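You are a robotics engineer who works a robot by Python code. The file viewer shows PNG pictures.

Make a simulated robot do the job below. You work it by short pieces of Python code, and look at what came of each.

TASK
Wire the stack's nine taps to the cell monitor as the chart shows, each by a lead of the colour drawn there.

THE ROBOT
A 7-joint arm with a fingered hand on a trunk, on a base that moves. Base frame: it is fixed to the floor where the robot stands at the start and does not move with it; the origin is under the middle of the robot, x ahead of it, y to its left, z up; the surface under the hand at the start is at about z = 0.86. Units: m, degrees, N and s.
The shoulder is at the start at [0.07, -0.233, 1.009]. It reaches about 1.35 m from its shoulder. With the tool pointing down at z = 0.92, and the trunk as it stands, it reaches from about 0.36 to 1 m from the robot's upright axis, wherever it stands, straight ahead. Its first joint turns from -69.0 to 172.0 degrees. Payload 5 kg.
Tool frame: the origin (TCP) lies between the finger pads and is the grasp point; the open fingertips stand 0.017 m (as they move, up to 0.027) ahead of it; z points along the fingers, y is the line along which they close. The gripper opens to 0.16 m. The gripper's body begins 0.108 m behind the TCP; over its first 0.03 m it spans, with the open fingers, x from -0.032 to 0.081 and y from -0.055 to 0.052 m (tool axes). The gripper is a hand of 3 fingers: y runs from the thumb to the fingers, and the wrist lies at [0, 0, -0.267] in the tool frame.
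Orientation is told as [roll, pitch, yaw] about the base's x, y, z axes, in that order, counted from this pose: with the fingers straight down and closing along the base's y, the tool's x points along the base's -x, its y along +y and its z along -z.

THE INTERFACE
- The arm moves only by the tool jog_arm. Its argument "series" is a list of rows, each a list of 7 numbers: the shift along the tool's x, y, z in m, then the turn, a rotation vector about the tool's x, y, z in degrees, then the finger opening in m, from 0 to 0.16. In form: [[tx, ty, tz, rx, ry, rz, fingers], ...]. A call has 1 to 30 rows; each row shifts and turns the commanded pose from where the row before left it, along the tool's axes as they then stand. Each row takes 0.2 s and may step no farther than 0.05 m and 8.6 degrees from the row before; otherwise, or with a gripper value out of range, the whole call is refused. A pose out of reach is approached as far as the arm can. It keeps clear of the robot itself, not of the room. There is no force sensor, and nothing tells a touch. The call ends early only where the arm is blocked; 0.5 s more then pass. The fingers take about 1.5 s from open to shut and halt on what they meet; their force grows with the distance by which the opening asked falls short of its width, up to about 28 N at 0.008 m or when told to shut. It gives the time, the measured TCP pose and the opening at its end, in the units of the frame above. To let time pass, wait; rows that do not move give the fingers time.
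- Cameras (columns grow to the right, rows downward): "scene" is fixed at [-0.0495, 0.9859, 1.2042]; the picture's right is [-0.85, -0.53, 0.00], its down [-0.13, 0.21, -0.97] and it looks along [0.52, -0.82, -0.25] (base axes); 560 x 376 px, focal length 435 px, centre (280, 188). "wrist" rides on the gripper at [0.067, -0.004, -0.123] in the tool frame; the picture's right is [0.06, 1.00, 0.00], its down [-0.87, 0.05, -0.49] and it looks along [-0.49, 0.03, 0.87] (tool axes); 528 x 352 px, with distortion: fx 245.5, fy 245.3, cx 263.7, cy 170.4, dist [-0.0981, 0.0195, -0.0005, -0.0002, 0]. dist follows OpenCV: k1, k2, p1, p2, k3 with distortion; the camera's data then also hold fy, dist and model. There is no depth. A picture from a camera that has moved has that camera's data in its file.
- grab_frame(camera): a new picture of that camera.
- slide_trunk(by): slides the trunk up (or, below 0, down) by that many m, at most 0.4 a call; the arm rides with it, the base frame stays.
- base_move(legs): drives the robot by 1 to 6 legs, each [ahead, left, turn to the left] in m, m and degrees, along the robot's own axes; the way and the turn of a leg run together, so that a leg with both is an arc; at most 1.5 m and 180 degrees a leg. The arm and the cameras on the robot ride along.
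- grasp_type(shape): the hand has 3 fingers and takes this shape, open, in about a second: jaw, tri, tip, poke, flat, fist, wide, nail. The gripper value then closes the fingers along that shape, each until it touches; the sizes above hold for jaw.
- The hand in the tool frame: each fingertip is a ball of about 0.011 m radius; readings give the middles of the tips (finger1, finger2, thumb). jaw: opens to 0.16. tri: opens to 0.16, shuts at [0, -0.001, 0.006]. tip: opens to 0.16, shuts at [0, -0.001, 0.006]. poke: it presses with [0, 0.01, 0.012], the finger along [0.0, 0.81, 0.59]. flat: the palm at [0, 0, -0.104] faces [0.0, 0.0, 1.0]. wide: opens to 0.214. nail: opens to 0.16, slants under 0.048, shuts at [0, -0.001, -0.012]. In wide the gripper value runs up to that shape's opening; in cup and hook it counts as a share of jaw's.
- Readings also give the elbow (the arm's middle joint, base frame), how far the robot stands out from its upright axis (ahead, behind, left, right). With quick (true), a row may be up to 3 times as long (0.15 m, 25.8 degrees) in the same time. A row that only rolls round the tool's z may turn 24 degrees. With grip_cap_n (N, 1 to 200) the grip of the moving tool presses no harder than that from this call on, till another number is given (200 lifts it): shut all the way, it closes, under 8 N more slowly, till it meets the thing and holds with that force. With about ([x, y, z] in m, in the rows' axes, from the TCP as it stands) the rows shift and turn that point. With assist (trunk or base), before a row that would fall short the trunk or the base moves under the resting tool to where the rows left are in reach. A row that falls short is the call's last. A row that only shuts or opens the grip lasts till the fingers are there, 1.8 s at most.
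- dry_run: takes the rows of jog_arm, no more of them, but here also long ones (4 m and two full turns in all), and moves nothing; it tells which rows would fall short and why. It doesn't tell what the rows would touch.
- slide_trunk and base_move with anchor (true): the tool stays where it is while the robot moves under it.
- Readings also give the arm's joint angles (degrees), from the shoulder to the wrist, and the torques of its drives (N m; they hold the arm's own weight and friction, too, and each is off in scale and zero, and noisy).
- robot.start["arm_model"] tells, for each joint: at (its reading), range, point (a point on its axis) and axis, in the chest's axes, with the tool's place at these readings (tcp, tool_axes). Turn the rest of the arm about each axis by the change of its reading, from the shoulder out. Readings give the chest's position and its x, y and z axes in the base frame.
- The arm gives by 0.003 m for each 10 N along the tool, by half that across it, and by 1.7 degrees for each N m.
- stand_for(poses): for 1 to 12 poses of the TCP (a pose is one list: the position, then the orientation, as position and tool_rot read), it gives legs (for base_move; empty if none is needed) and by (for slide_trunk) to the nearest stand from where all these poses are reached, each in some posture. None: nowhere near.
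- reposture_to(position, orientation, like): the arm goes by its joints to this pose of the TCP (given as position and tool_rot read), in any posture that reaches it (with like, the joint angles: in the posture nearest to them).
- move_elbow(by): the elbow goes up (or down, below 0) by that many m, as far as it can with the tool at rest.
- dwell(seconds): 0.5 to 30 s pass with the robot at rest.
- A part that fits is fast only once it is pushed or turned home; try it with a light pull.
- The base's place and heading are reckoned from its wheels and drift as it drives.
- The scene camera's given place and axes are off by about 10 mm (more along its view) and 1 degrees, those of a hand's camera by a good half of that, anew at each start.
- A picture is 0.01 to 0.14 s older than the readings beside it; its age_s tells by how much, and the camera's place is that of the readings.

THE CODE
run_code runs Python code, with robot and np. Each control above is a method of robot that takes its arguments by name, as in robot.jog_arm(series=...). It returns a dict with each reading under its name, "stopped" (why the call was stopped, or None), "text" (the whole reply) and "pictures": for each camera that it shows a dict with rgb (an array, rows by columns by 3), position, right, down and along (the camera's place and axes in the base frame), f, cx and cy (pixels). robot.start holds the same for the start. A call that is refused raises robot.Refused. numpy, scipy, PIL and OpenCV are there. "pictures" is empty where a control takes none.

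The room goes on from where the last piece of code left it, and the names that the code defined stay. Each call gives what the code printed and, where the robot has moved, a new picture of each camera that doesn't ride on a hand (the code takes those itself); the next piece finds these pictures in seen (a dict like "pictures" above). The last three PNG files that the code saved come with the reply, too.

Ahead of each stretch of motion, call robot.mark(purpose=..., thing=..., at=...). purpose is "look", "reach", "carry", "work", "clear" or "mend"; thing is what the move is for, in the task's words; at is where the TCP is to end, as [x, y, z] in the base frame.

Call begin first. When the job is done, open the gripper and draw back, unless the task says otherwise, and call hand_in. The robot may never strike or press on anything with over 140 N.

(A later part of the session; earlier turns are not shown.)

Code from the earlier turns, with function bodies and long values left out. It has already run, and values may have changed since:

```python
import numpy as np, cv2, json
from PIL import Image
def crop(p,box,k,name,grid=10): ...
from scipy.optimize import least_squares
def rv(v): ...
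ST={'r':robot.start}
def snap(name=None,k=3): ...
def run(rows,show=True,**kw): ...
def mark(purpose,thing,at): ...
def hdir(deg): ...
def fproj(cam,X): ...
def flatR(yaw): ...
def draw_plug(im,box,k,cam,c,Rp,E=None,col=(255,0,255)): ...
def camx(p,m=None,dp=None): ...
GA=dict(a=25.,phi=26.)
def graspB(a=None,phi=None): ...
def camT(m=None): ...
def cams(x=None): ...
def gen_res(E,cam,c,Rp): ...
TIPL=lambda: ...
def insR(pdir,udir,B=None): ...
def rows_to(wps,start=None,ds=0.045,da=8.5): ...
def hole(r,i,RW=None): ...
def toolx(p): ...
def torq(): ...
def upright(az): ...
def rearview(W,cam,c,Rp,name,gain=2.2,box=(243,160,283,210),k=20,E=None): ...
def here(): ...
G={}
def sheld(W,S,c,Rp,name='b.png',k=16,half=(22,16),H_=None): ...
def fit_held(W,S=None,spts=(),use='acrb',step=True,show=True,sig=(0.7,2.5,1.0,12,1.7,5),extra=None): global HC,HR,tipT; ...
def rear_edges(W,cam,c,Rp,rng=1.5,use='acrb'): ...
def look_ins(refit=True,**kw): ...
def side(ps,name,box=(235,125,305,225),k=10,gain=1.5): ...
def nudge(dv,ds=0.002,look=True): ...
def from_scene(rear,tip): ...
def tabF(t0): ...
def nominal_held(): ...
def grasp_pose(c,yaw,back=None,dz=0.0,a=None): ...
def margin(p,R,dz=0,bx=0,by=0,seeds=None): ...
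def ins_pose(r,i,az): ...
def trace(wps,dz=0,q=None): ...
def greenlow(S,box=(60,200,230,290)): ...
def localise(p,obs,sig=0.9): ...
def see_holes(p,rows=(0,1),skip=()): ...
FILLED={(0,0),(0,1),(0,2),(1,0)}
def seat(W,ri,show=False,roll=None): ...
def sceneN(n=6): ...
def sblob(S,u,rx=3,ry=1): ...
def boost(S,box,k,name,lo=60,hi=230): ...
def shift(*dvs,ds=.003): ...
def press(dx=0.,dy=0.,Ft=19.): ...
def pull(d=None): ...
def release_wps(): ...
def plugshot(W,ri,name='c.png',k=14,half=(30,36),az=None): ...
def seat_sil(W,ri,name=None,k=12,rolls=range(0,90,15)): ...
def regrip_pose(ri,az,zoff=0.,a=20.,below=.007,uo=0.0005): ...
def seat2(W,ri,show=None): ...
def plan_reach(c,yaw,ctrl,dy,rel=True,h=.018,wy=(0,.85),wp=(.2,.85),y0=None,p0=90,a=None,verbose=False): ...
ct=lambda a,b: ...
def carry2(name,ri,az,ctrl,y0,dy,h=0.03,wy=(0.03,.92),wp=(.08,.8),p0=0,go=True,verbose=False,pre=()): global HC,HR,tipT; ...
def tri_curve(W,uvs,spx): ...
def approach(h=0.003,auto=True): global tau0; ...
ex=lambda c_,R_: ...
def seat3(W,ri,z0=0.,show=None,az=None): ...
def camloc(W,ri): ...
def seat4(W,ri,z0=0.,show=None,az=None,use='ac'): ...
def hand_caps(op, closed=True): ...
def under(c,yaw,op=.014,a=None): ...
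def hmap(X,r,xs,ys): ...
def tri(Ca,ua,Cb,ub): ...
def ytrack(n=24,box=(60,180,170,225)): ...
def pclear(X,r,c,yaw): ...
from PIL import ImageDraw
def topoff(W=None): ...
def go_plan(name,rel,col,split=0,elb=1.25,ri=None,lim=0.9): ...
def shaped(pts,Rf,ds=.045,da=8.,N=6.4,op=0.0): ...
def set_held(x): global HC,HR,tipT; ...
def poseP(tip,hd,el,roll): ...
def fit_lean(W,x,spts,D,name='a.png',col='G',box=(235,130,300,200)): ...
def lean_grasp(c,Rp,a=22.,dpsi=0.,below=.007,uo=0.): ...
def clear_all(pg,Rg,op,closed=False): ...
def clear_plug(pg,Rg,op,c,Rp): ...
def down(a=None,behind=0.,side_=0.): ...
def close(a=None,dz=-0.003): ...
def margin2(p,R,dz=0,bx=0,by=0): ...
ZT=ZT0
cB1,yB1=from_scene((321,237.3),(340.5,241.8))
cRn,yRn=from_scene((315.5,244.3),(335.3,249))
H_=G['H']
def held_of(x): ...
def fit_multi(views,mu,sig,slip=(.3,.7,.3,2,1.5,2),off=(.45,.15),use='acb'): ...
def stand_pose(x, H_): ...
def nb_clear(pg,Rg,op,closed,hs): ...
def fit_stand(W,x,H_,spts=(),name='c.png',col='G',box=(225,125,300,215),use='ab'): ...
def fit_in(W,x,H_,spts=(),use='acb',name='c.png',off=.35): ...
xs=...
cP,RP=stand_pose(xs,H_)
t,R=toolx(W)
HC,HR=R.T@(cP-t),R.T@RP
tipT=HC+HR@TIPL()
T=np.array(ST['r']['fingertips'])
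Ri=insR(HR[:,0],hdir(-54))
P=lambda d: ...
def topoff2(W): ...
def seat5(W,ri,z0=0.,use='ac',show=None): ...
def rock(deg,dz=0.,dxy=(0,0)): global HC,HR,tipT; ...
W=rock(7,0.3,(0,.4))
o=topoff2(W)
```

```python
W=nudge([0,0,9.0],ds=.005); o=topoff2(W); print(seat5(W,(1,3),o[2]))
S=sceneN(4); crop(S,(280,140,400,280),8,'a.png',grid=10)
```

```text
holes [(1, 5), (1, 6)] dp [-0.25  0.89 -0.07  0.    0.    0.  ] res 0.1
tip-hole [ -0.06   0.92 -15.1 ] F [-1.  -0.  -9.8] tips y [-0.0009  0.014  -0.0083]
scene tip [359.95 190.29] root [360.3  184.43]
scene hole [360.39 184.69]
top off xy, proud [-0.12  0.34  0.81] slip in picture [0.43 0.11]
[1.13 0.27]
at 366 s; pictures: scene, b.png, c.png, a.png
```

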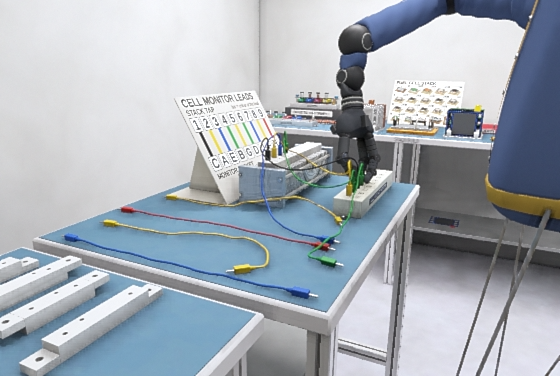

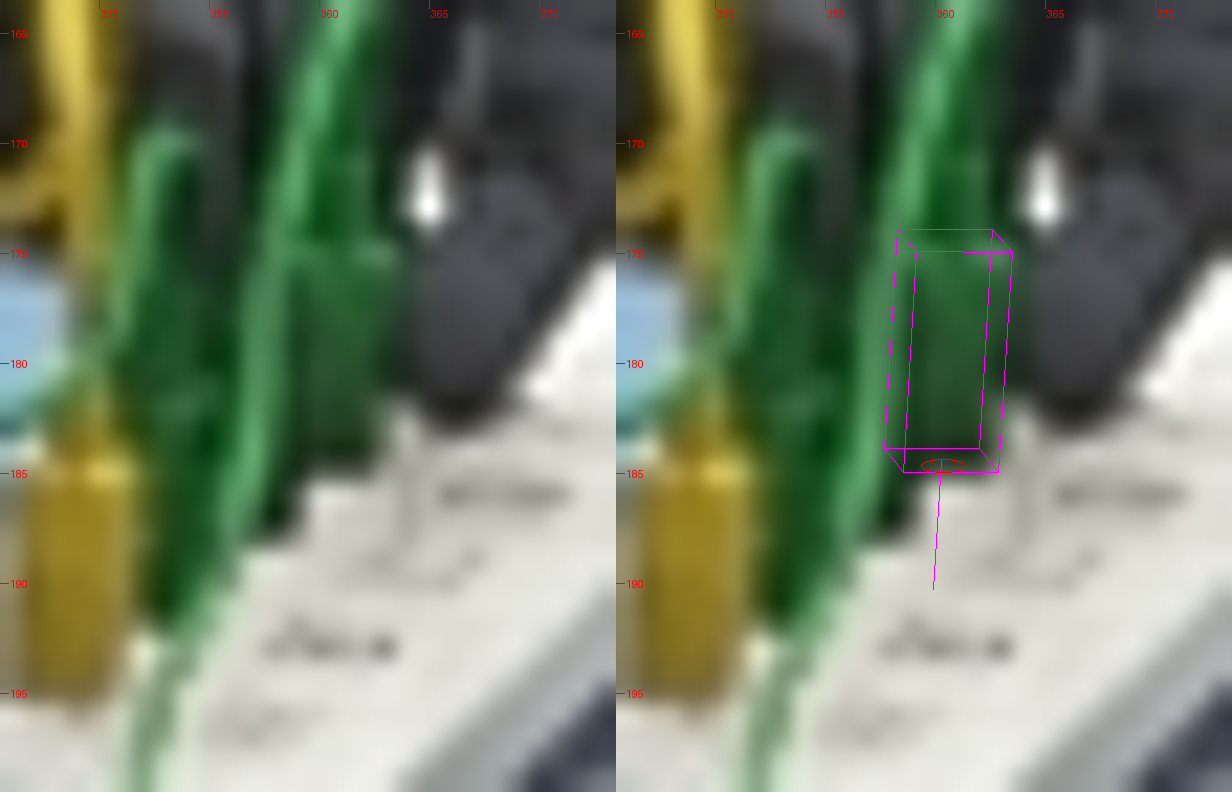

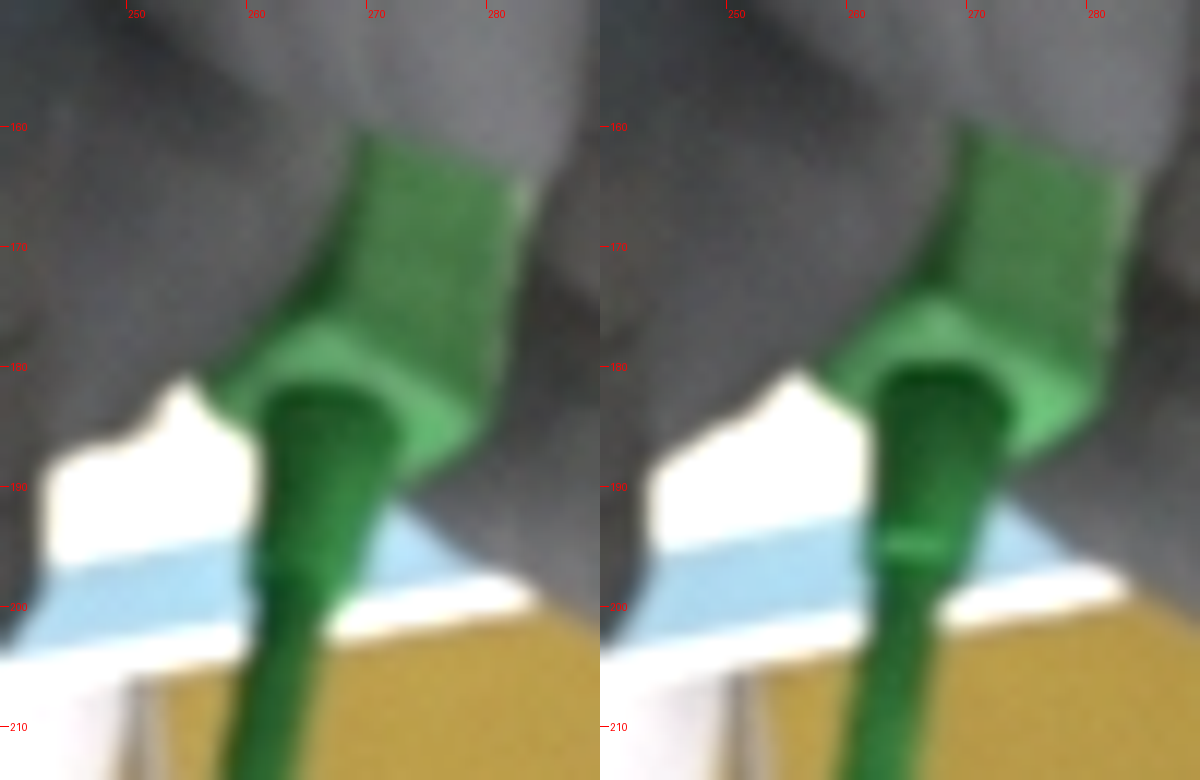

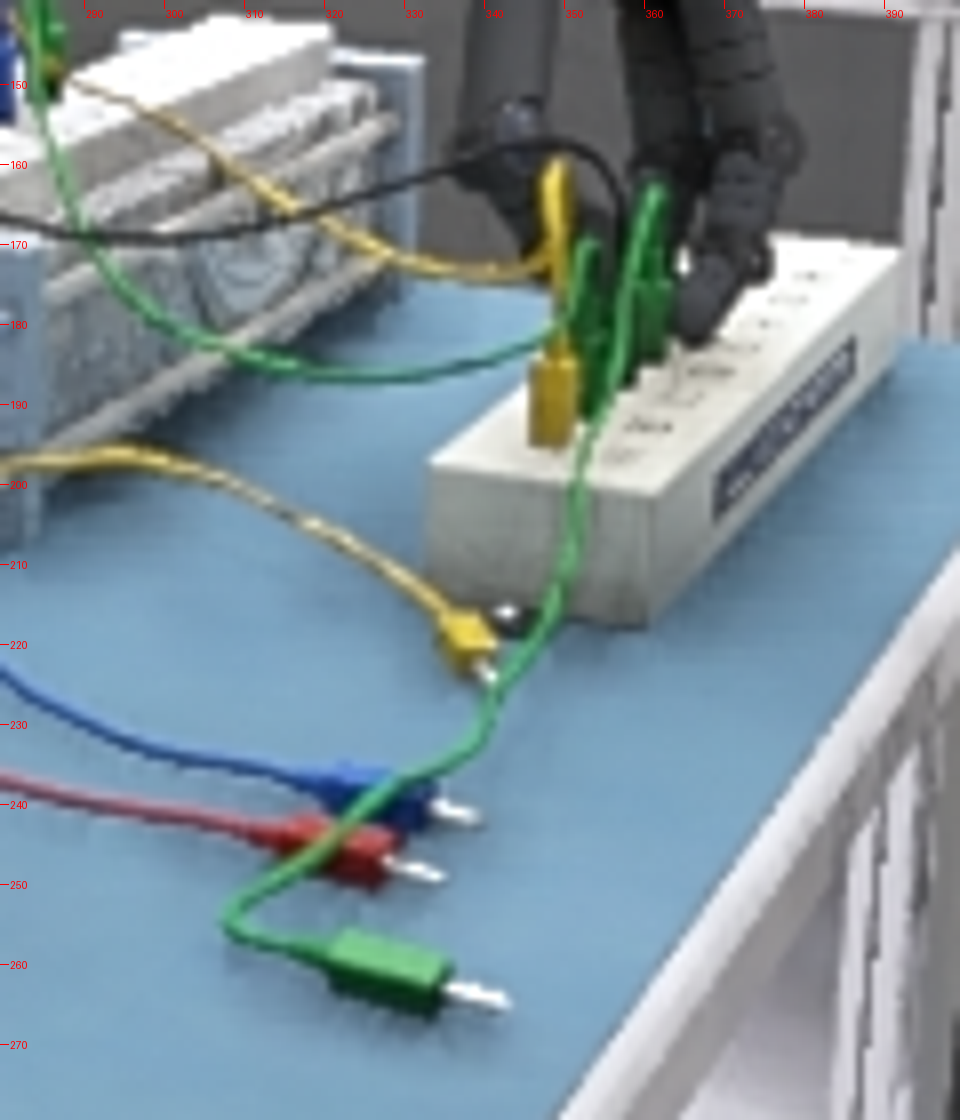

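```python
FILLED.add((1,3))
cGt,yGt=from_scene((321.5,259.2),(343,264.3)); print(cGt,yGt,cB1,yB1,cRn,yRn)
X,r_=under(cGt,yGt); print('Rn',pclear(X,r_,cRn,yRn),'B1n',pclear(X,r_,cB1,yB1))
W=snap('b.png',2)
plan_reach(cGt,yGt,lambda a,b:[a+[.03,0,.14],a+[.16,.1,.16],b+[.08,-.03,.2]],-1,rel=True,y0=-54,p0=90,wy=(.1,.9),wp=(.1,.85),verbose=True)
```

```text
len 0.0416
[0.2521 0.339  0.8663] -177.11316968133457 [0.3002 0.2461 0.8663] -179.52801363161657 [0.293  0.2845 0.8663] -179.03746409185047
Rn -4.7 B1n 25.3
{'stack': (0.107, 'thD'), 'mon': (0.065, 'f1'), 'chart': (0.181, 'j6'), 'table': (0.004, 'thP')} ik 0.0 [  90.   -2. -118.   92.  -62.   59.   58.]
3 22 every row is in reach
[ 0.38 -0.07  0.99] [ 114.   55. -120.  127.  -64.   24.  -85.] el [ 0.25 -0.52  1.45] 0.0
[ 0.4  -0.07  1.03] [ 115.   54. -117.  125.  -67.   28.  -85.] el [ 0.25 -0.52  1.46] 0.0
[ 0.41 -0.05  1.05] [ 116.   53. -114.  127.  -68.   25.  -75.] el [ 0.26 -0.51  1.47] 0.0
[ 0.42 -0.04  1.07] [ 117.   49. -112.  128.  -70.   22.  -65.] el [ 0.27 -0.48  1.49] 0.0
[ 0.43 -0.02  1.08] [ 119.   45. -111.  128.  -71.   21.  -54.] el [ 0.3  -0.45  1.51] 0.0
[0.44 0.01 1.09] [ 120.   39. -111.  127.  -73.   20.  -43.] el [ 0.32 -0.41  1.54] 0.0
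[0.44 0.04 1.1 ] [ 121.   33. -112.  126.  -74.   20.  -32.] el [ 0.35 -0.35  1.57] 0.0
[0.43 0.06 1.1 ] [ 122.   26. -113.  125.  -74.   22.  -23.] el [ 0.37 -0.3   1.59] 0.0
[0.43 0.09 1.09] [ 123.   19. -114.  122.  -75.   25.  -14.] el [ 0.38 -0.24  1.61] 0.0
[0.42 0.12 1.09] [ 123.   13. -116.  119.  -75.   30.   -6.] el [ 0.39 -0.18  1.62] 0.0
[0.41 0.14 1.08] [ 123.    8. -117.  115.  -75.   35.    0.] el [ 0.4  -0.12  1.62] 0.0
[0.4  0.17 1.07] [ 123.    3. -119.  111.  -75.   40.    6.] el [ 0.4  -0.07  1.62] 0.0
[0.39 0.19 1.06] [ 122.   -2. -121.  107.  -75.   46.   11.] el [ 0.41 -0.03  1.6 ] 0.0
[0.38 0.21 1.05] [ 120.   -5. -123.  103.  -75.   52.   15.] el [0.41 0.   1.59] 0.0
[0.37 0.23 1.04] [ 118.   -8. -124.   99.  -75.   58.   19.] el [0.42 0.02 1.57] 0.0
[0.35 0.25 1.03] [ 115.   -9. -125.   96.  -74.   63.   24.] el [0.43 0.04 1.54] 0.0
[0.34 0.27 1.01] [ 112.   -9. -126.   93.  -73.   67.   29.] el [0.44 0.04 1.51] 0.0
[0.33 0.29 0.99] [ 107.   -8. -125.   91.  -71.   70.   36.] el [0.45 0.03 1.47] 0.0
[0.31 0.3  0.97] [ 102.   -6. -123.   90.  -69.   71.   43.] el [0.47 0.   1.42] 0.0
[0.3  0.32 0.95] [  95.    0. -116.   93.  -66.   64.   55.] el [ 0.48 -0.05  1.36] 0.0
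[0.28 0.33 0.91] [  92.   -1. -117.   92.  -64.   61.   57.] el [ 0.48 -0.04  1.33] 0.0
[0.27 0.33 0.89] [  91.   -1. -117.   92.  -64.   60.   57.] el [ 0.48 -0.04  1.32] 0.0
at 366 s; pictures: scene, b.png
```

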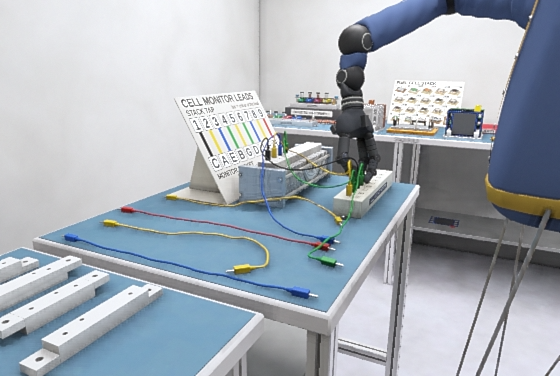

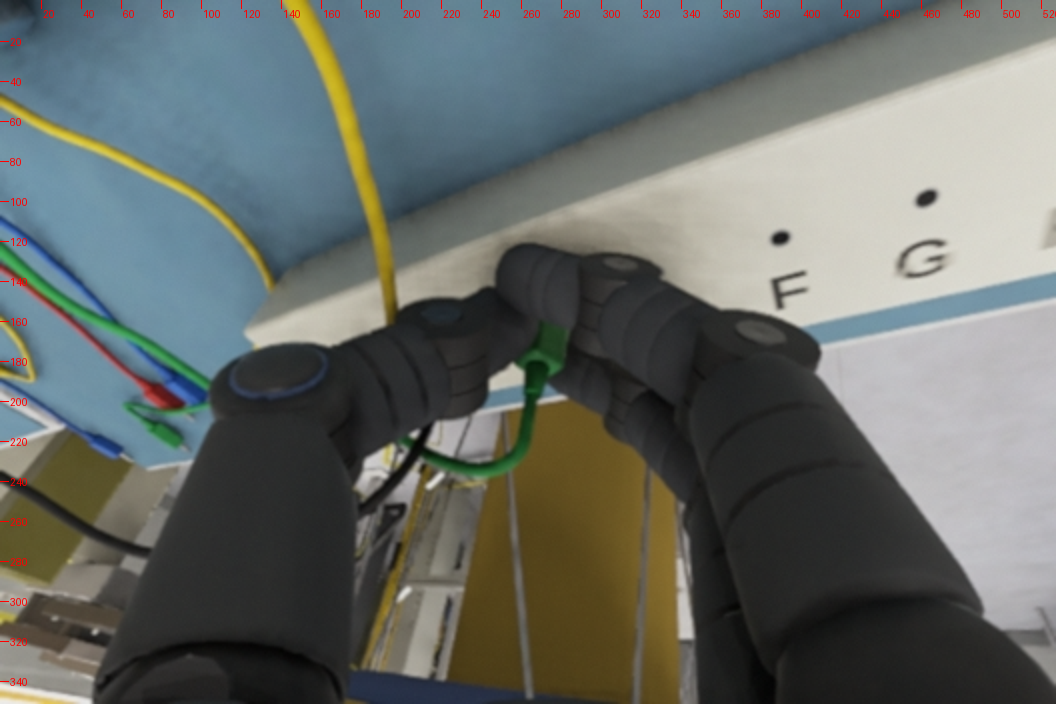

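```python
localise(W,see_holes(W)); side([W],'a.png',box=(40,165,120,240),k=13,gain=1.3)
C=camx(W)
for nm,c_,y_ in (('B1n',cB1,yB1),('Rn',cRn,yRn),('Gt',cGt,yGt)): print(nm,fproj(C,[c_,c_+hdir(y_)*.0295]).round(1).tolist())
spx=[(352,500/8+140),(351,208),(347.5,218),(342,225),(339,232),(329.5,237),(324,242),(318.5,248),(311,252),(308,255),(311,257),(318,258)]
Xs=tri_curve(W,[(103,203),(95,204),(85,205),(75,204),(66,202),(62,203)],spx); print(np.round(Xs,3))
```

```text
holes [(1, 5), (1, 6)] dp [-0.25  0.89 -0.07  0.    0.    0.  ] res 0.1
B1n [[93.1, 194.9], [108.7, 206.7]]
Rn [[81.7, 200.2], [97.0, 211.1]]
Gt [[82.8, 216.8], [96.7, 225.7]]
(103, 203) [-0.25  -0.178  0.874] 0.2
(95, 204) [-0.248 -0.195  0.875] 0.1
(85, 205) [-0.245 -0.22   0.874] 0.1
(75, 204) [-0.238 -0.238  0.874] 3.0
(66, 202) [-0.227 -0.242  0.877] 8.6
(62, 203) [-0.224 -0.244  0.881] 10.9
[[0.289 0.23  0.874]
 [0.29  0.247 0.875]
 [0.29  0.272 0.874]
 [0.295 0.291 0.874]
 [0.305 0.296 0.877]
 [0.308 0.298 0.881]]
at 366 s; pictures: a.png
```

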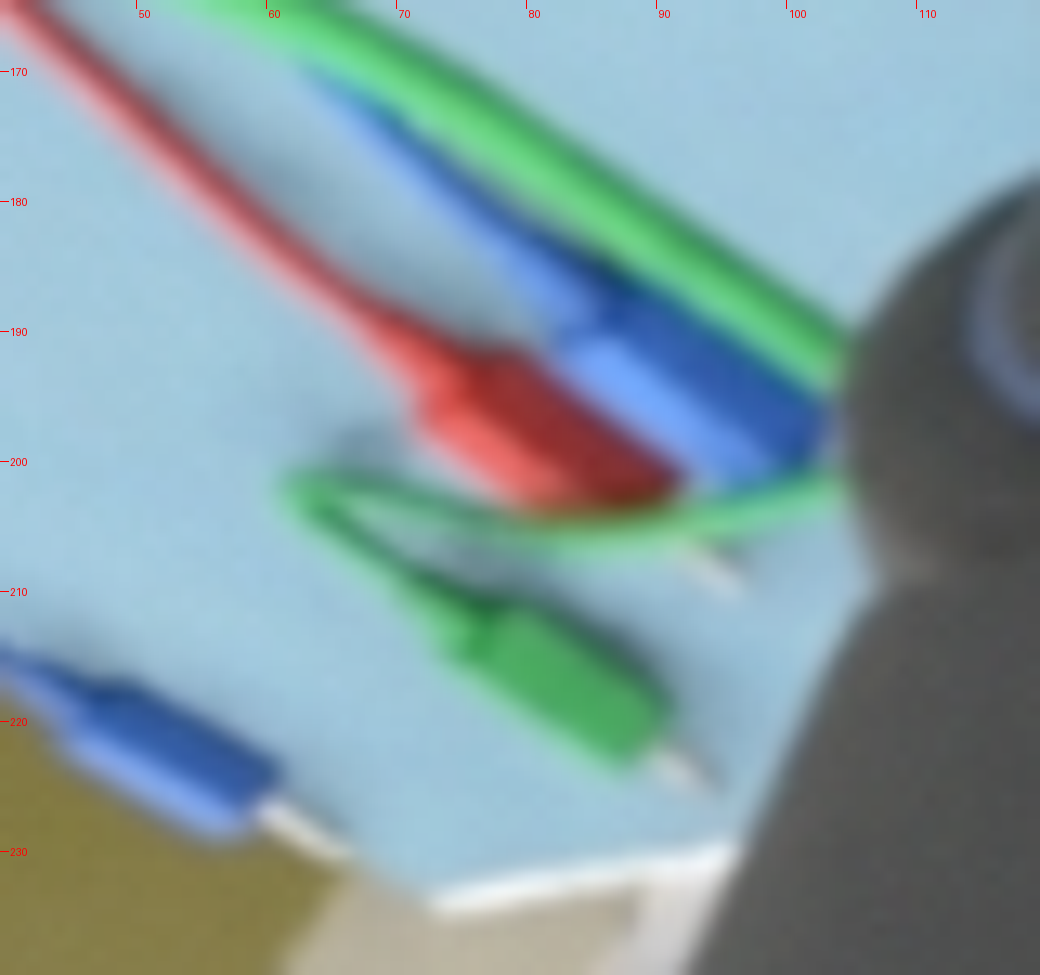

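```python
for op in (.014,.011,.009):
    X,r_=under(cB1,yB1,op); print(op,'Rn',pclear(X,r_,cRn,yRn),'own',pclear(X+[0,0,.005],r_,cB1,yB1))
plan_reach(cB1,yB1,lambda a,b:[a+[.03,0,.14],a+[.14,.08,.16],b+[.08,-.02,.2]],-1,rel=True,y0=-54,p0=90,wy=(.1,.9),wp=(.1,.85),verbose=True)
pre,wps,pg,_,_=G['plan']; print([np.round(w[0],3) for w in pre])
cY1n=np.array([.33,.125,ZT+.0057]); X,r_=under(cB1,yB1); print('min y of hand',(X[:,1]-r_).min())
```

```text
0.014 Rn -0.9 own 2.5
0.011 Rn -0.3 own 1.1
0.009 Rn 0.1 own 0.1
{'stack': (0.076, 'palm'), 'mon': (0.065, 'f1'), 'chart': (0.096, 'j6'), 'table': (0.004, 'thP')} ik 0.0 [  92.    6. -122.   93.  -64.   60.   51.]
3 22 every row is in reach
[ 0.38 -0.07  0.99] [ 114.   55. -120.  127.  -64.   24.  -85.] el [ 0.25 -0.52  1.45] 0.0
[ 0.4  -0.07  1.03] [ 115.   54. -117.  126.  -67.   27.  -84.] el [ 0.25 -0.52  1.46] 0.0
[ 0.4  -0.06  1.05] [ 116.   53. -114.  128.  -68.   24.  -74.] el [ 0.25 -0.51  1.47] 0.0
[ 0.42 -0.05  1.06] [ 117.   51. -112.  129.  -70.   21.  -64.] el [ 0.27 -0.49  1.49] 0.0
[ 0.43 -0.03  1.08] [ 119.   47. -112.  129.  -72.   20.  -54.] el [ 0.29 -0.47  1.51] 0.0
[ 0.43 -0.02  1.09] [ 120.   41. -112.  128.  -74.   19.  -44.] el [ 0.31 -0.43  1.54] 0.0
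[0.44 0.01 1.09] [ 122.   36. -113.  127.  -75.   20.  -34.] el [ 0.33 -0.38  1.56] 0.0
[0.44 0.03 1.1 ] [ 123.   29. -114.  125.  -76.   22.  -25.] el [ 0.35 -0.33  1.58] 0.0
[0.44 0.05 1.09] [ 123.   23. -116.  122.  -76.   25.  -16.] el [ 0.37 -0.27  1.6 ] 0.0
[0.44 0.07 1.09] [ 124.   17. -118.  119.  -76.   29.   -9.] el [ 0.38 -0.22  1.61] 0.0
[0.43 0.1  1.08] [ 124.   12. -120.  116.  -76.   33.   -3.] el [ 0.39 -0.17  1.62] 0.0
[0.42 0.12 1.07] [ 123.    7. -122.  112.  -76.   38.    3.] el [ 0.4  -0.12  1.61] 0.0
[0.41 0.14 1.06] [ 122.    3. -124.  108.  -76.   44.    7.] el [ 0.41 -0.08  1.61] 0.0
[0.41 0.15 1.05] [ 120.   -0. -126.  104.  -76.   50.   11.] el [ 0.42 -0.05  1.59] 0.0
[0.4  0.17 1.04] [ 118.   -2. -127.  101.  -76.   55.   15.] el [ 0.43 -0.03  1.57] 0.0
[0.39 0.18 1.02] [ 116.   -4. -129.   98.  -75.   61.   19.] el [ 0.43 -0.01  1.55] 0.0
[0.38 0.2  1.  ] [ 113.   -4. -130.   95.  -74.   65.   23.] el [ 0.45 -0.01  1.52] 0.0
[0.36 0.21 0.99] [ 109.   -3. -130.   93.  -73.   69.   28.] el [ 0.46 -0.02  1.48] 0.0
[0.35 0.22 0.97] [ 105.   -1. -129.   92.  -71.   71.   34.] el [ 0.47 -0.04  1.44] 0.0
[0.34 0.23 0.95] [  99.    6. -123.   93.  -68.   66.   46.] el [ 0.48 -0.1   1.39] 0.0
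[0.33 0.23 0.91] [  95.    6. -122.   94.  -66.   63.   49.] el [ 0.48 -0.11  1.36] 0.0
[0.32 0.24 0.89] [  94.    6. -122.   94.  -65.   62.   50.] el [ 0.48 -0.11  1.34] 0.0
[array([ 0.361, -0.051,  0.925]), array([ 0.372, -0.065,  0.947]), array([ 0.378, -0.073,  0.975])]
min y of hand 0.1787045063077802
at 366 s; pictures: scene
```

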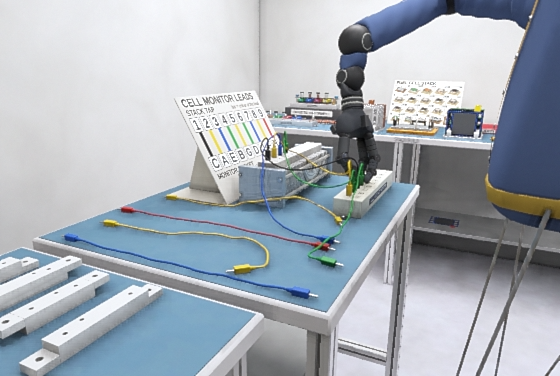

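```python
W=go_plan('blue lead, free plug','green lead plug in socket D','B',split=0,ri=(1,3))
```

```text
holes [(1, 5), (1, 6), (1, 7), (1, 8)] dp [-0.88  1.24  0.04  0.01  0.01 -0.01] res 0.2
(1, 3) z 0.26 roll 32 tilt -1.0 0.5 bias -0.16 n 29 score 0.31
t 373.1 stop None p [0.3218, 0.2319, 0.8952] rot [42.5, 47.5, 51.8] op 0.0141 q [93.5, 7.0, -121.2, 94.2, -66.9, 60.8, 49.2]
elbow [0.4783, -0.112, 1.3425]
plug [0.3012 0.247  0.8663] -179.6 54 rms 0.82 tip [278.0865 142.8048]
at 373 s; pictures: scene, c.png, a.png, b.png
```

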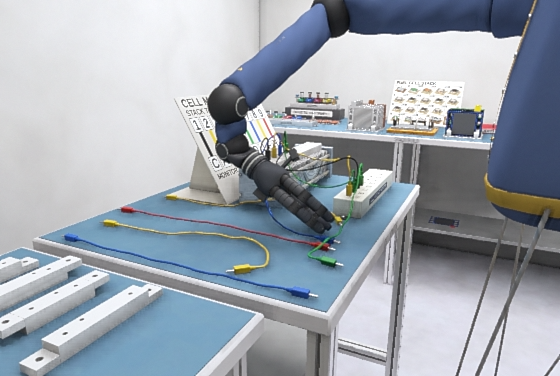

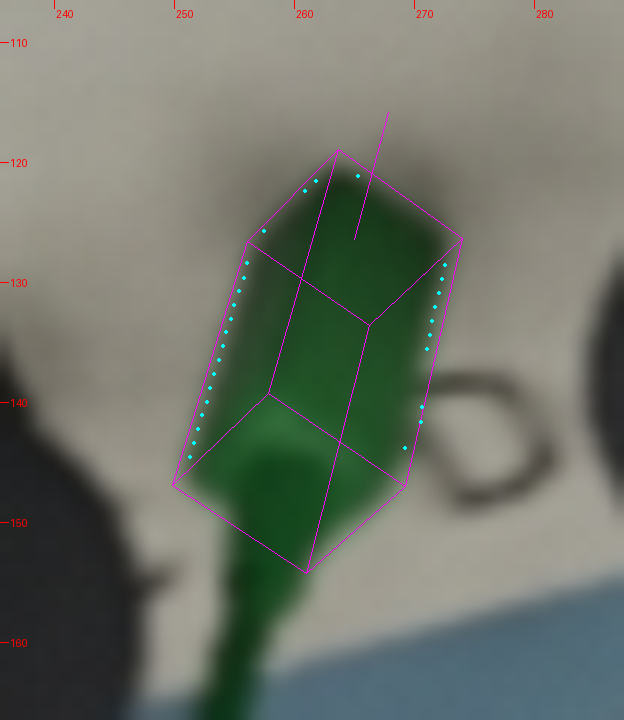

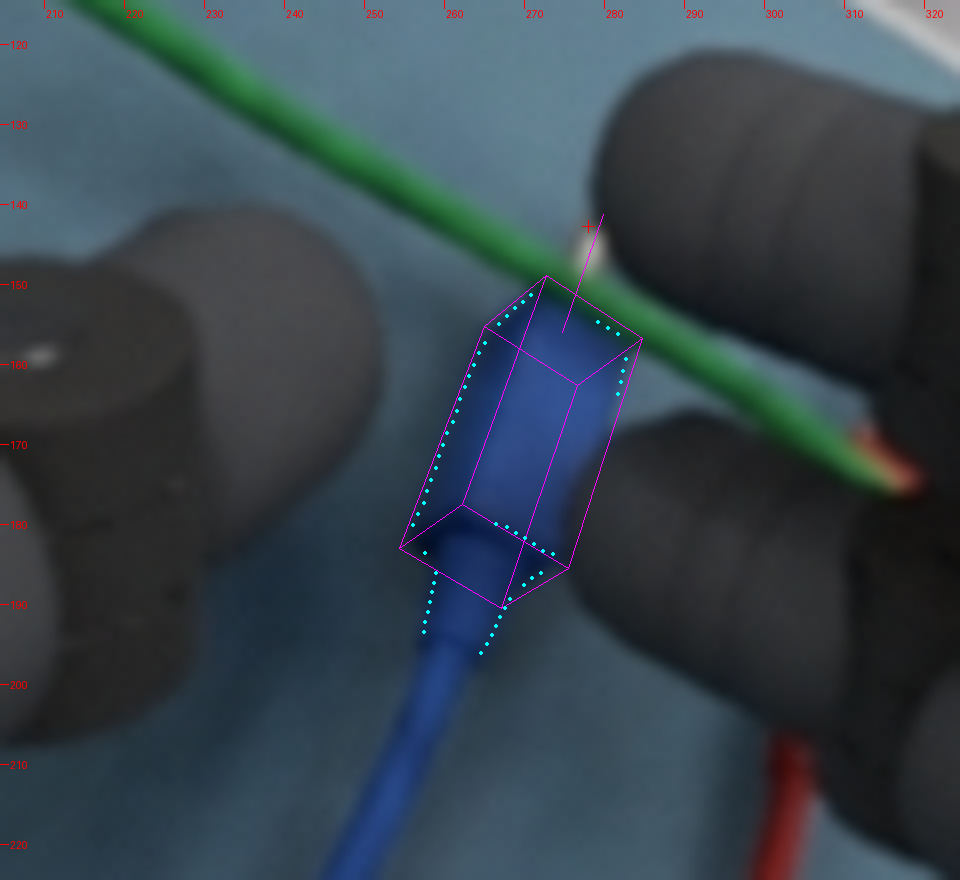

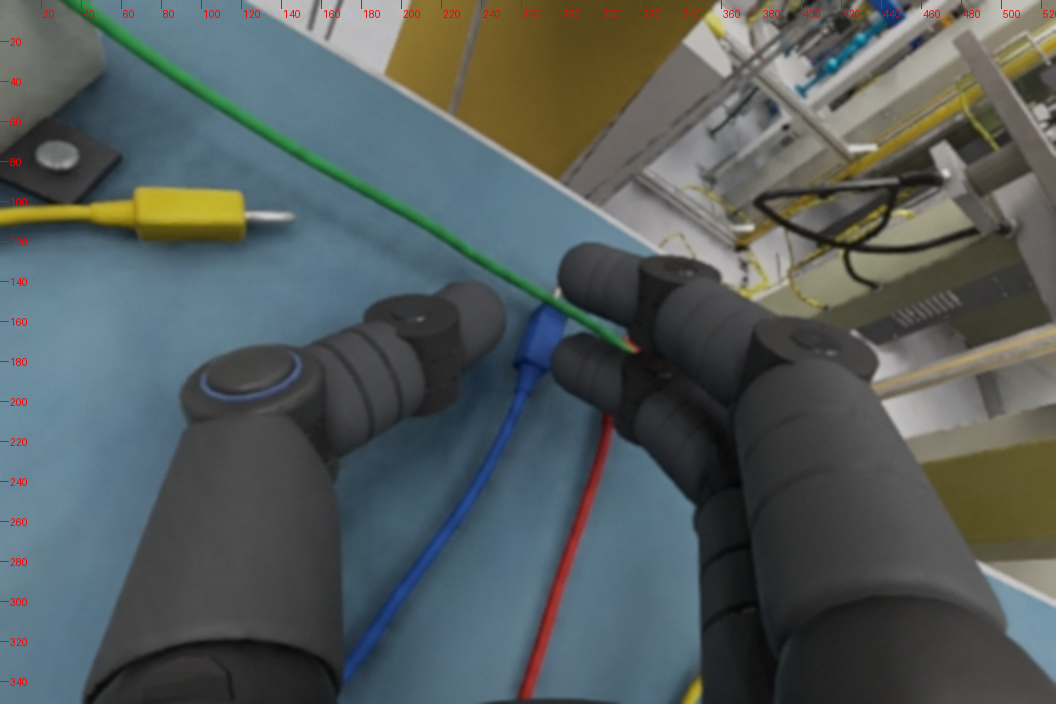

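```python
GA.update(phi=33); mark('reach','blue lead, free plug',grasp_pose(G['c'],G['yaw'])[0]); down()
t,R=here(); T=np.array(ST['r']['fingertips']); print(((t+T@R.T)[:,2]-ZT)*1e3, ((t+T@R.T-G['c'])@flatR(G['yaw'])*1e3).round(1))
```

```text
plug [0.3024 0.2461 0.8663] -179.4 57 rms 0.47 tip [272.9456 136.0635]
err (p,s,u) [ 0.  -0.4 -1. ] F 8.1
[37.3819 15.8589 11.2056] [[  6.2  -2.5  31.7]
 [ -5.5 -18.8  10.2]
 [-11.9  20.4   5.5]]
at 374 s; pictures: scene, a.png
```

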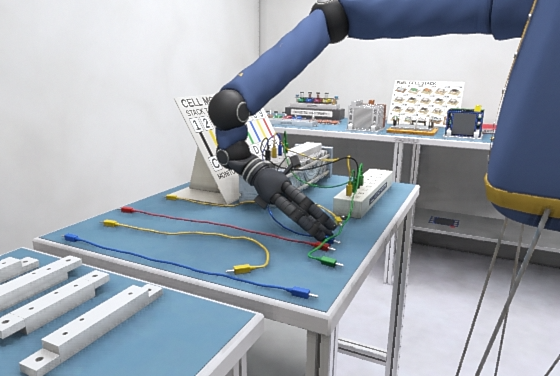

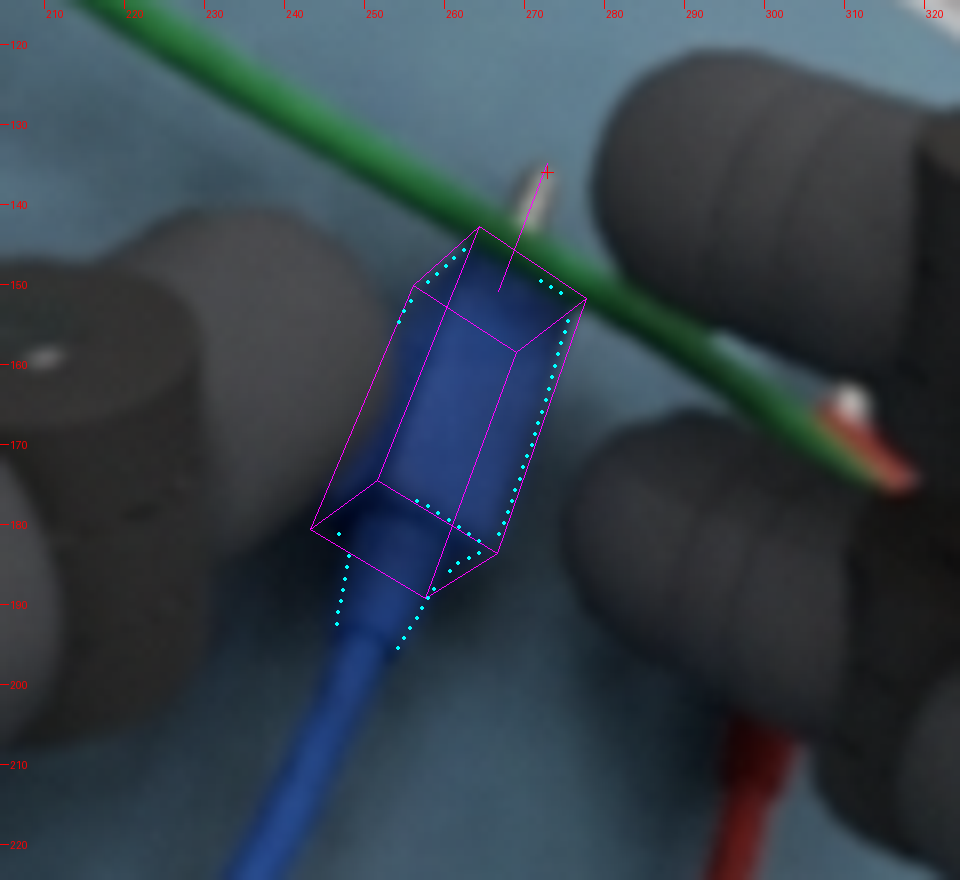

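```python
def close(a=None,dz=-0.003,cap=9):
    t,R=here(); P=lambda d:grasp_pose(G['c'],G['yaw'],dz=d,a=a); o=G['dzo']
    r=run(rows_to([(*P(.0025+o),.014),(*P(.001+o),.014),(*P(dz/2),0.0),(*P(dz),0.0),(*P(dz),0.0)],start=(t,R)),False,grip_cap_n=cap); W=snap(); G['Wc']=W; t,R=toolx(W); T=np.array(r['fingertips'])
    G['hc'],G['hR']=R.T@(G['c']-t),R.T@flatR(G['yaw']); print('closed',r['opening'],np.ravel(T),'gap',(np.linalg.norm(T[1]-T[2])*1e3).round(1),'F',tabF(G['t0']),'h f1 f2 th',(((t+T@R.T)[:,2]-ZT)*1e3).round(1),'unmoved plug (p,s,u)',(G['hc']@graspB()*1e3).round(1))
S0=sceneN(2); close(); W=G['Wc']; crop(W,(205,115,325,225),8,'a.png'); S3=sceneN(2); side([S0,S3],'b.png',box=(305,215,355,265),k=12,gain=1.2)
```

```text
closed 0.0029 [ 0.0146  0.0066  0.0046 -0.0153  0.016   0.0072  0.0007 -0.0101  0.0033] gap 30.9 F 29.0 h f1 f2 th [29.1 10.4 11.8] unmoved plug (p,s,u) [ 10.8  -6.  -12. ]
at 375 s; pictures: scene, a.png, b.png
```

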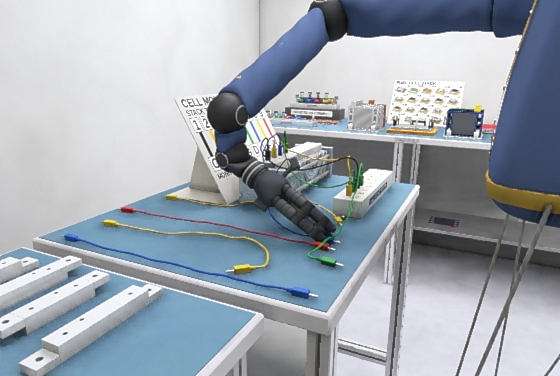

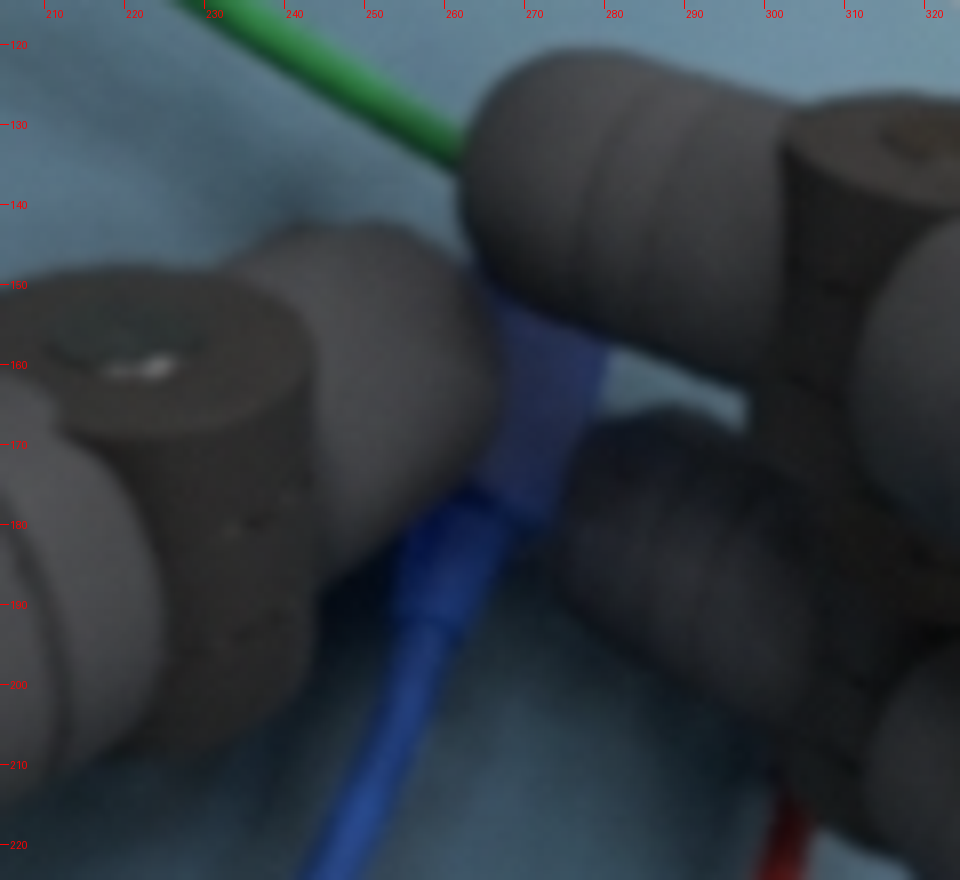

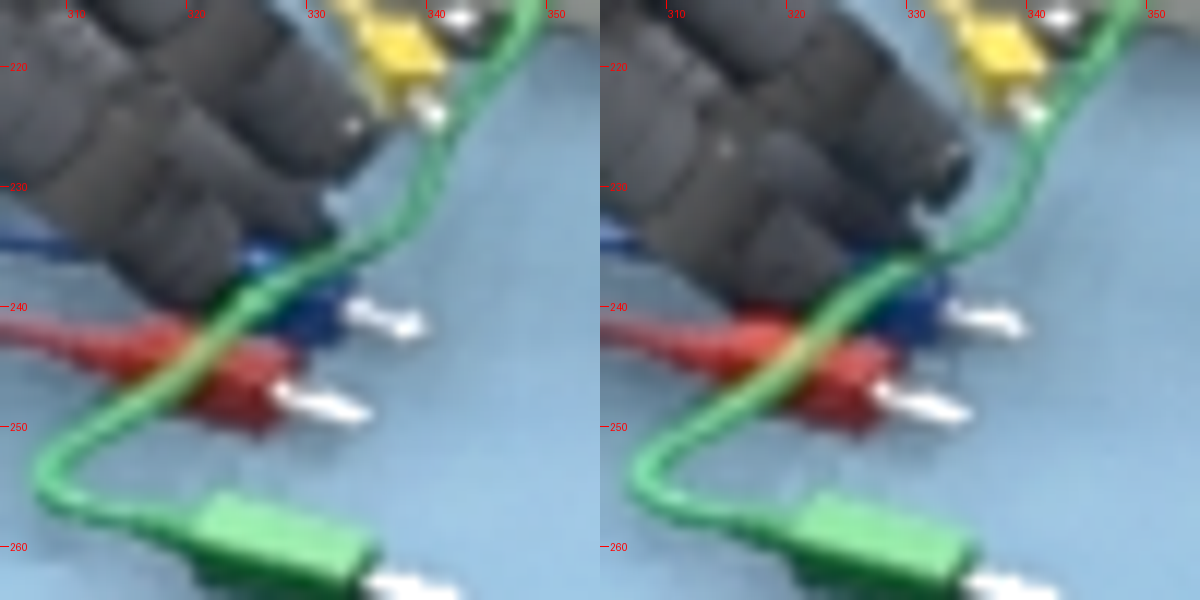

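```python
t,R=here(); mark('carry','blue lead, plug to socket E',hole(1,4)+[0,0,.03])
wps=[(t+[.002,0,.013],R,0.0),(t+[.018,-.002,.016],R,0.0),(t+[.038,-.004,.02],R,0.0),(t+[.052,-.006,.04],R,0.0),(t+[.058,-.008,.062],R,0.0)]
r=run(rows_to(wps,start=(t,R)),False); W=snap(); S=sceneN(2); G['Wl'],G['Sl']=W,S; T=np.array(r['fingertips']); print(r['opening'],np.ravel(T),np.linalg.norm(T[1]-T[2]).round(4))
G['HC'],G['HR']=nominal_held(); sheld(W,S,G['HC'],G['HR'],half=(18,14),k=18); side([G['Wc'],W],'c.png',box=(235,140,300,215),k=10,gain=1.8)
```

```text
0.0024 [ 0.0152  0.0095  0.0047 -0.0143  0.0145  0.0067 -0.0002 -0.0112  0.0041] 0.0294
scene tip [317.   208.11] root [310.07 206.98]
at 377 s; pictures: scene, b.png, c.png
```

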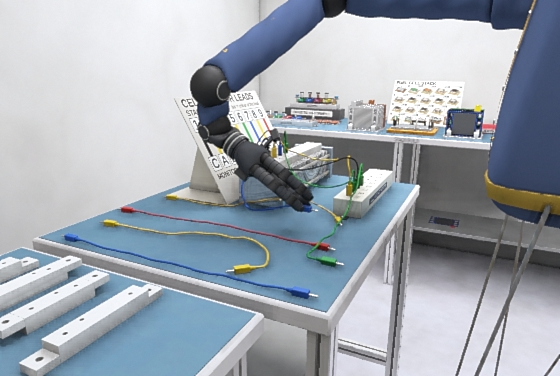

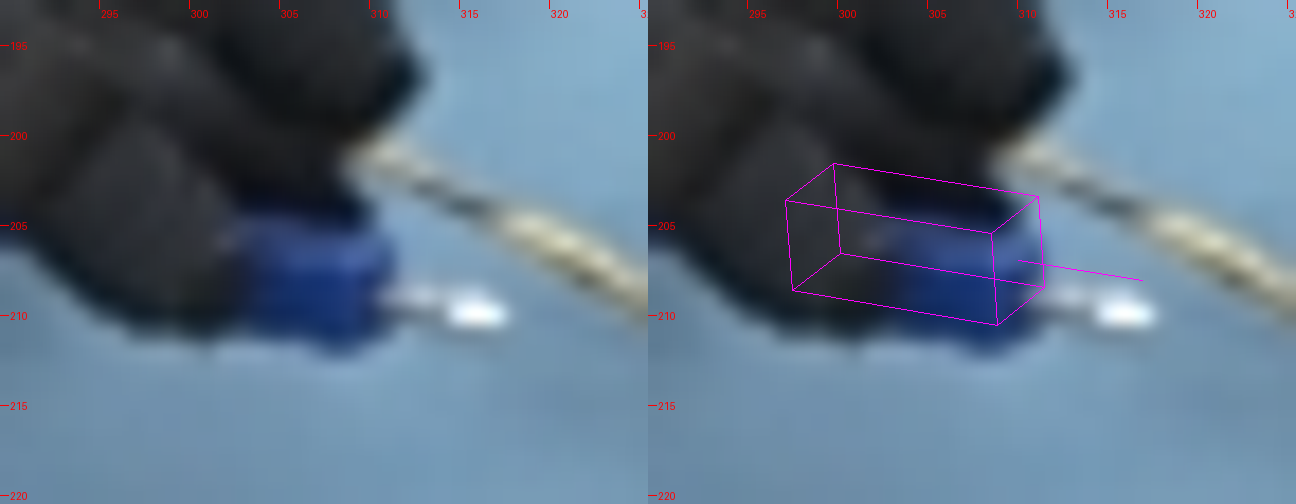

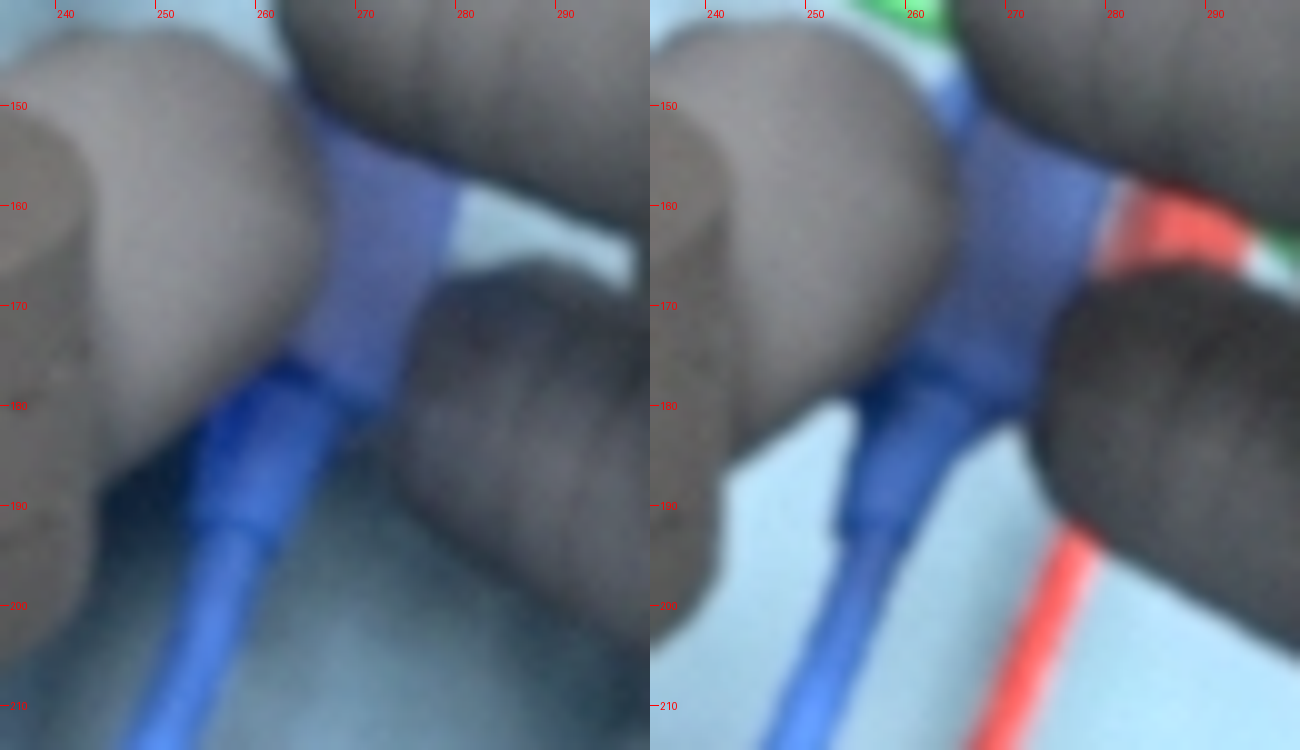

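```python
def draw_tips(W,S,name,half=(20,16),k=18,c=None,Rp=None):
    t,R=toolx(W); T=t+np.array(W['tips'])@R.T; U=fproj(cams(),T); u=U[1].round().astype(int)+[4,0]; box=np.array((u[0]-half[0],u[1]-half[1],u[0]+half[0],u[1]+half[1])); im=crop((255*np.clip(S['rgb']*1.4/255,0,1)**.8).astype(np.uint8),tuple(box),k,None,grid=5); d=ImageDraw.Draw(im)
    for X,uv in zip(T,U):
        r_=.010*435/((X-cams()[0])@cams()[1][:,2])*k; x,y=(uv-box[:2]+.5)*k; d.ellipse([x-r_,y-r_,x+r_,y+r_],outline=(255,0,0))
    if c is not None: draw_plug(im,box,k,cams(),t+R@c,R@Rp)
    return im
a_=draw_tips(G['Wc'],S3,None,c=G['hc'],Rp=G['hR']); b_=draw_tips(W,S,None,c=G['hc'],Rp=G['hR']); o=Image.new('RGB',(a_.width*2,a_.height)); o.paste(a_,(0,0)); o.paste(b_,(a_.width,0)); o.save('a.png')
print(G['Wc']['tcp'][0],W['tcp'][0],W['position'],G['Wc']['position'])
```

```text
[0.3123 0.2415 0.8792] [0.3675 0.2353 0.9366] [0.4476 0.1968 1.0431] [0.3933 0.2027 0.986 ]
at 377 s; pictures: a.png
```

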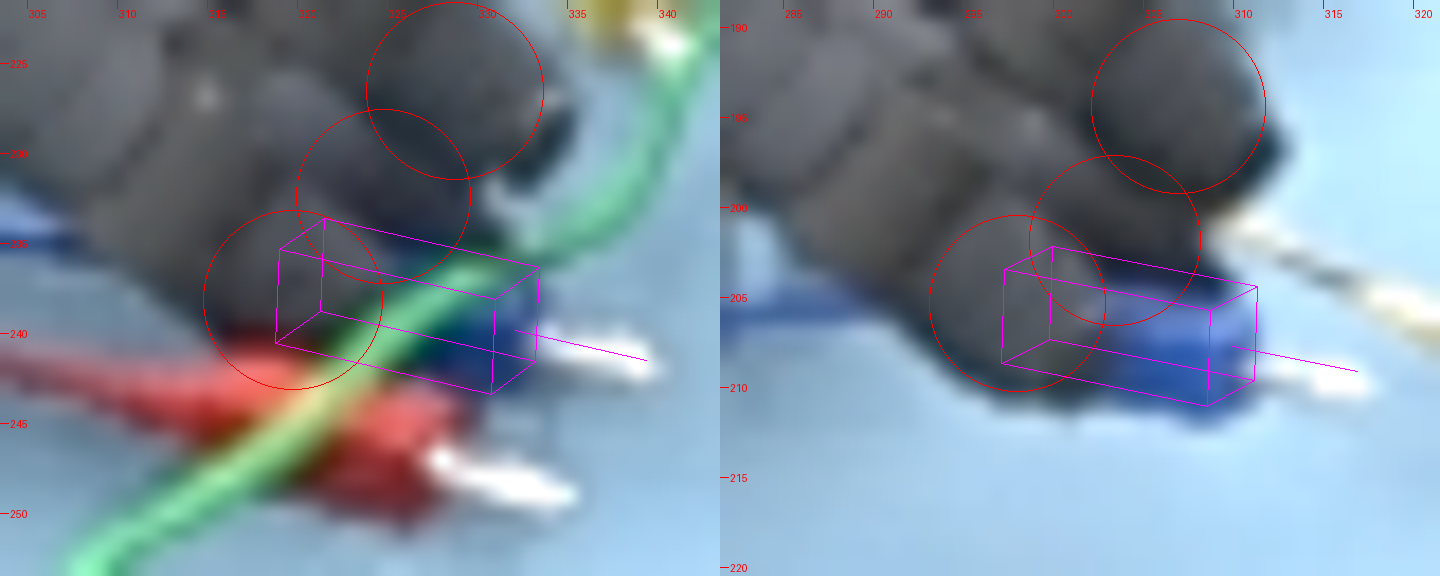

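```python
G['x']=np.array([.3,0,-1.7,-3,0,2.]); G['xid']=G['Wc']['id']
fit_held(G['Wl'],sig=(1,2,.6,8,1.5,5),mu=(.3,0,-1.7,-3,0,2),step=False,show=False); G['xl']=G['x'].copy()
W=carry2('blue lead, plug to socket E',(1,4),-55,lambda a,b:[a+[.04,-.01,.14],b+[.05,.04,.2]],y0=180,dy=+1,p0=0,wy=(.05,.9),wp=(.1,.8),go=False,verbose=True)
```

```text
x [ 1.9 -1.  -1.2 38.5  0.6 -0.2] n [10 14  0  4] k None rms 1.1 tip psu [ 42.4  -7.3 -11.4] +- [0.7 3.  1.4]
{'stack': (0.074, 'thM'), 'mon': (0.047, 'f1'), 'chart': (0.074, 'j6'), 'table': (0.082, 'thP')} ik 0.0 [ 100.   65. -108.  125.  -66.   27.  -96.]
22 every row is in reach
[0.37 0.23 0.95] [ 100.    4. -125.   89.  -69.   70.   41.] el [ 0.48 -0.08  1.41] 0.0
[0.38 0.22 0.98] [ 106.   -3. -133.   88.  -69.   76.   31.] el [ 0.47 -0.02  1.46] 0.0
[0.38 0.21 1.  ] [ 111.   -4. -133.   91.  -68.   72.   29.] el [ 0.45 -0.01  1.51] 0.0
[0.39 0.2  1.01] [ 114.   -4. -133.   95.  -68.   67.   27.] el [ 0.44 -0.01  1.54] 0.0
[0.39 0.19 1.03] [ 118.   -3. -131.   99.  -67.   61.   24.] el [ 0.43 -0.01  1.57] 0.0
[0.39 0.17 1.04] [ 121.   -2. -129.  104.  -67.   55.   22.] el [ 0.42 -0.03  1.6 ] 0.0
[0.4  0.16 1.05] [ 123.    1. -128.  108.  -66.   49.   20.] el [ 0.41 -0.06  1.62] 0.0
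[0.4  0.14 1.06] [ 125.    4. -126.  113.  -65.   43.   17.] el [ 0.39 -0.09  1.64] 0.0
[0.4  0.12 1.07] [ 127.    8. -125.  118.  -65.   36.   14.] el [ 0.38 -0.13  1.65] 0.0
[0.4  0.11 1.08] [ 128.   13. -123.  123.  -64.   30.    9.] el [ 0.37 -0.17  1.66] 0.0
[0.4  0.09 1.08] [ 129.   18. -122.  127.  -63.   25.    4.] el [ 0.36 -0.22  1.66] 0.0
[0.4  0.07 1.09] [ 129.   25. -121.  130.  -62.   20.   -3.] el [ 0.34 -0.28  1.64] 0.0
[0.4  0.05 1.09] [ 128.   32. -120.  133.  -62.   17.  -12.] el [ 0.32 -0.34  1.62] 0.0
[0.4  0.03 1.09] [ 127.   39. -119.  135.  -61.   15.  -22.] el [ 0.3  -0.4   1.59] 0.0
[0.4  0.01 1.09] [ 125.   46. -118.  136.  -60.   15.  -33.] el [ 0.27 -0.46  1.55] 0.0
[ 0.4  -0.01  1.08] [ 122.   53. -116.  135.  -60.   16.  -45.] el [ 0.24 -0.5   1.51] 0.0
[ 0.4  -0.03  1.07] [ 119.   59. -115.  133.  -59.   20.  -56.] el [ 0.21 -0.54  1.47] 0.0
[ 0.39 -0.04  1.06] [ 115.   63. -114.  131.  -58.   24.  -68.] el [ 0.19 -0.56  1.44] 0.0
[ 0.39 -0.06  1.05] [ 112.   64. -113.  128.  -60.   29.  -78.] el [ 0.18 -0.56  1.42] 0.0
[ 0.38 -0.07  1.03] [ 110.   63. -113.  126.  -63.   30.  -89.] el [ 0.19 -0.56  1.41] 0.0
[ 0.37 -0.09  1.  ] [ 107.   64. -114.  125.  -64.   29.  -95.] el [ 0.19 -0.56  1.4 ] 0.0
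[ 0.37 -0.09  0.98] [ 104.   64. -113.  125.  -64.   27.  -96.] el [ 0.19 -0.57  1.38] 0.0
at 377 s; pictures: scene
```

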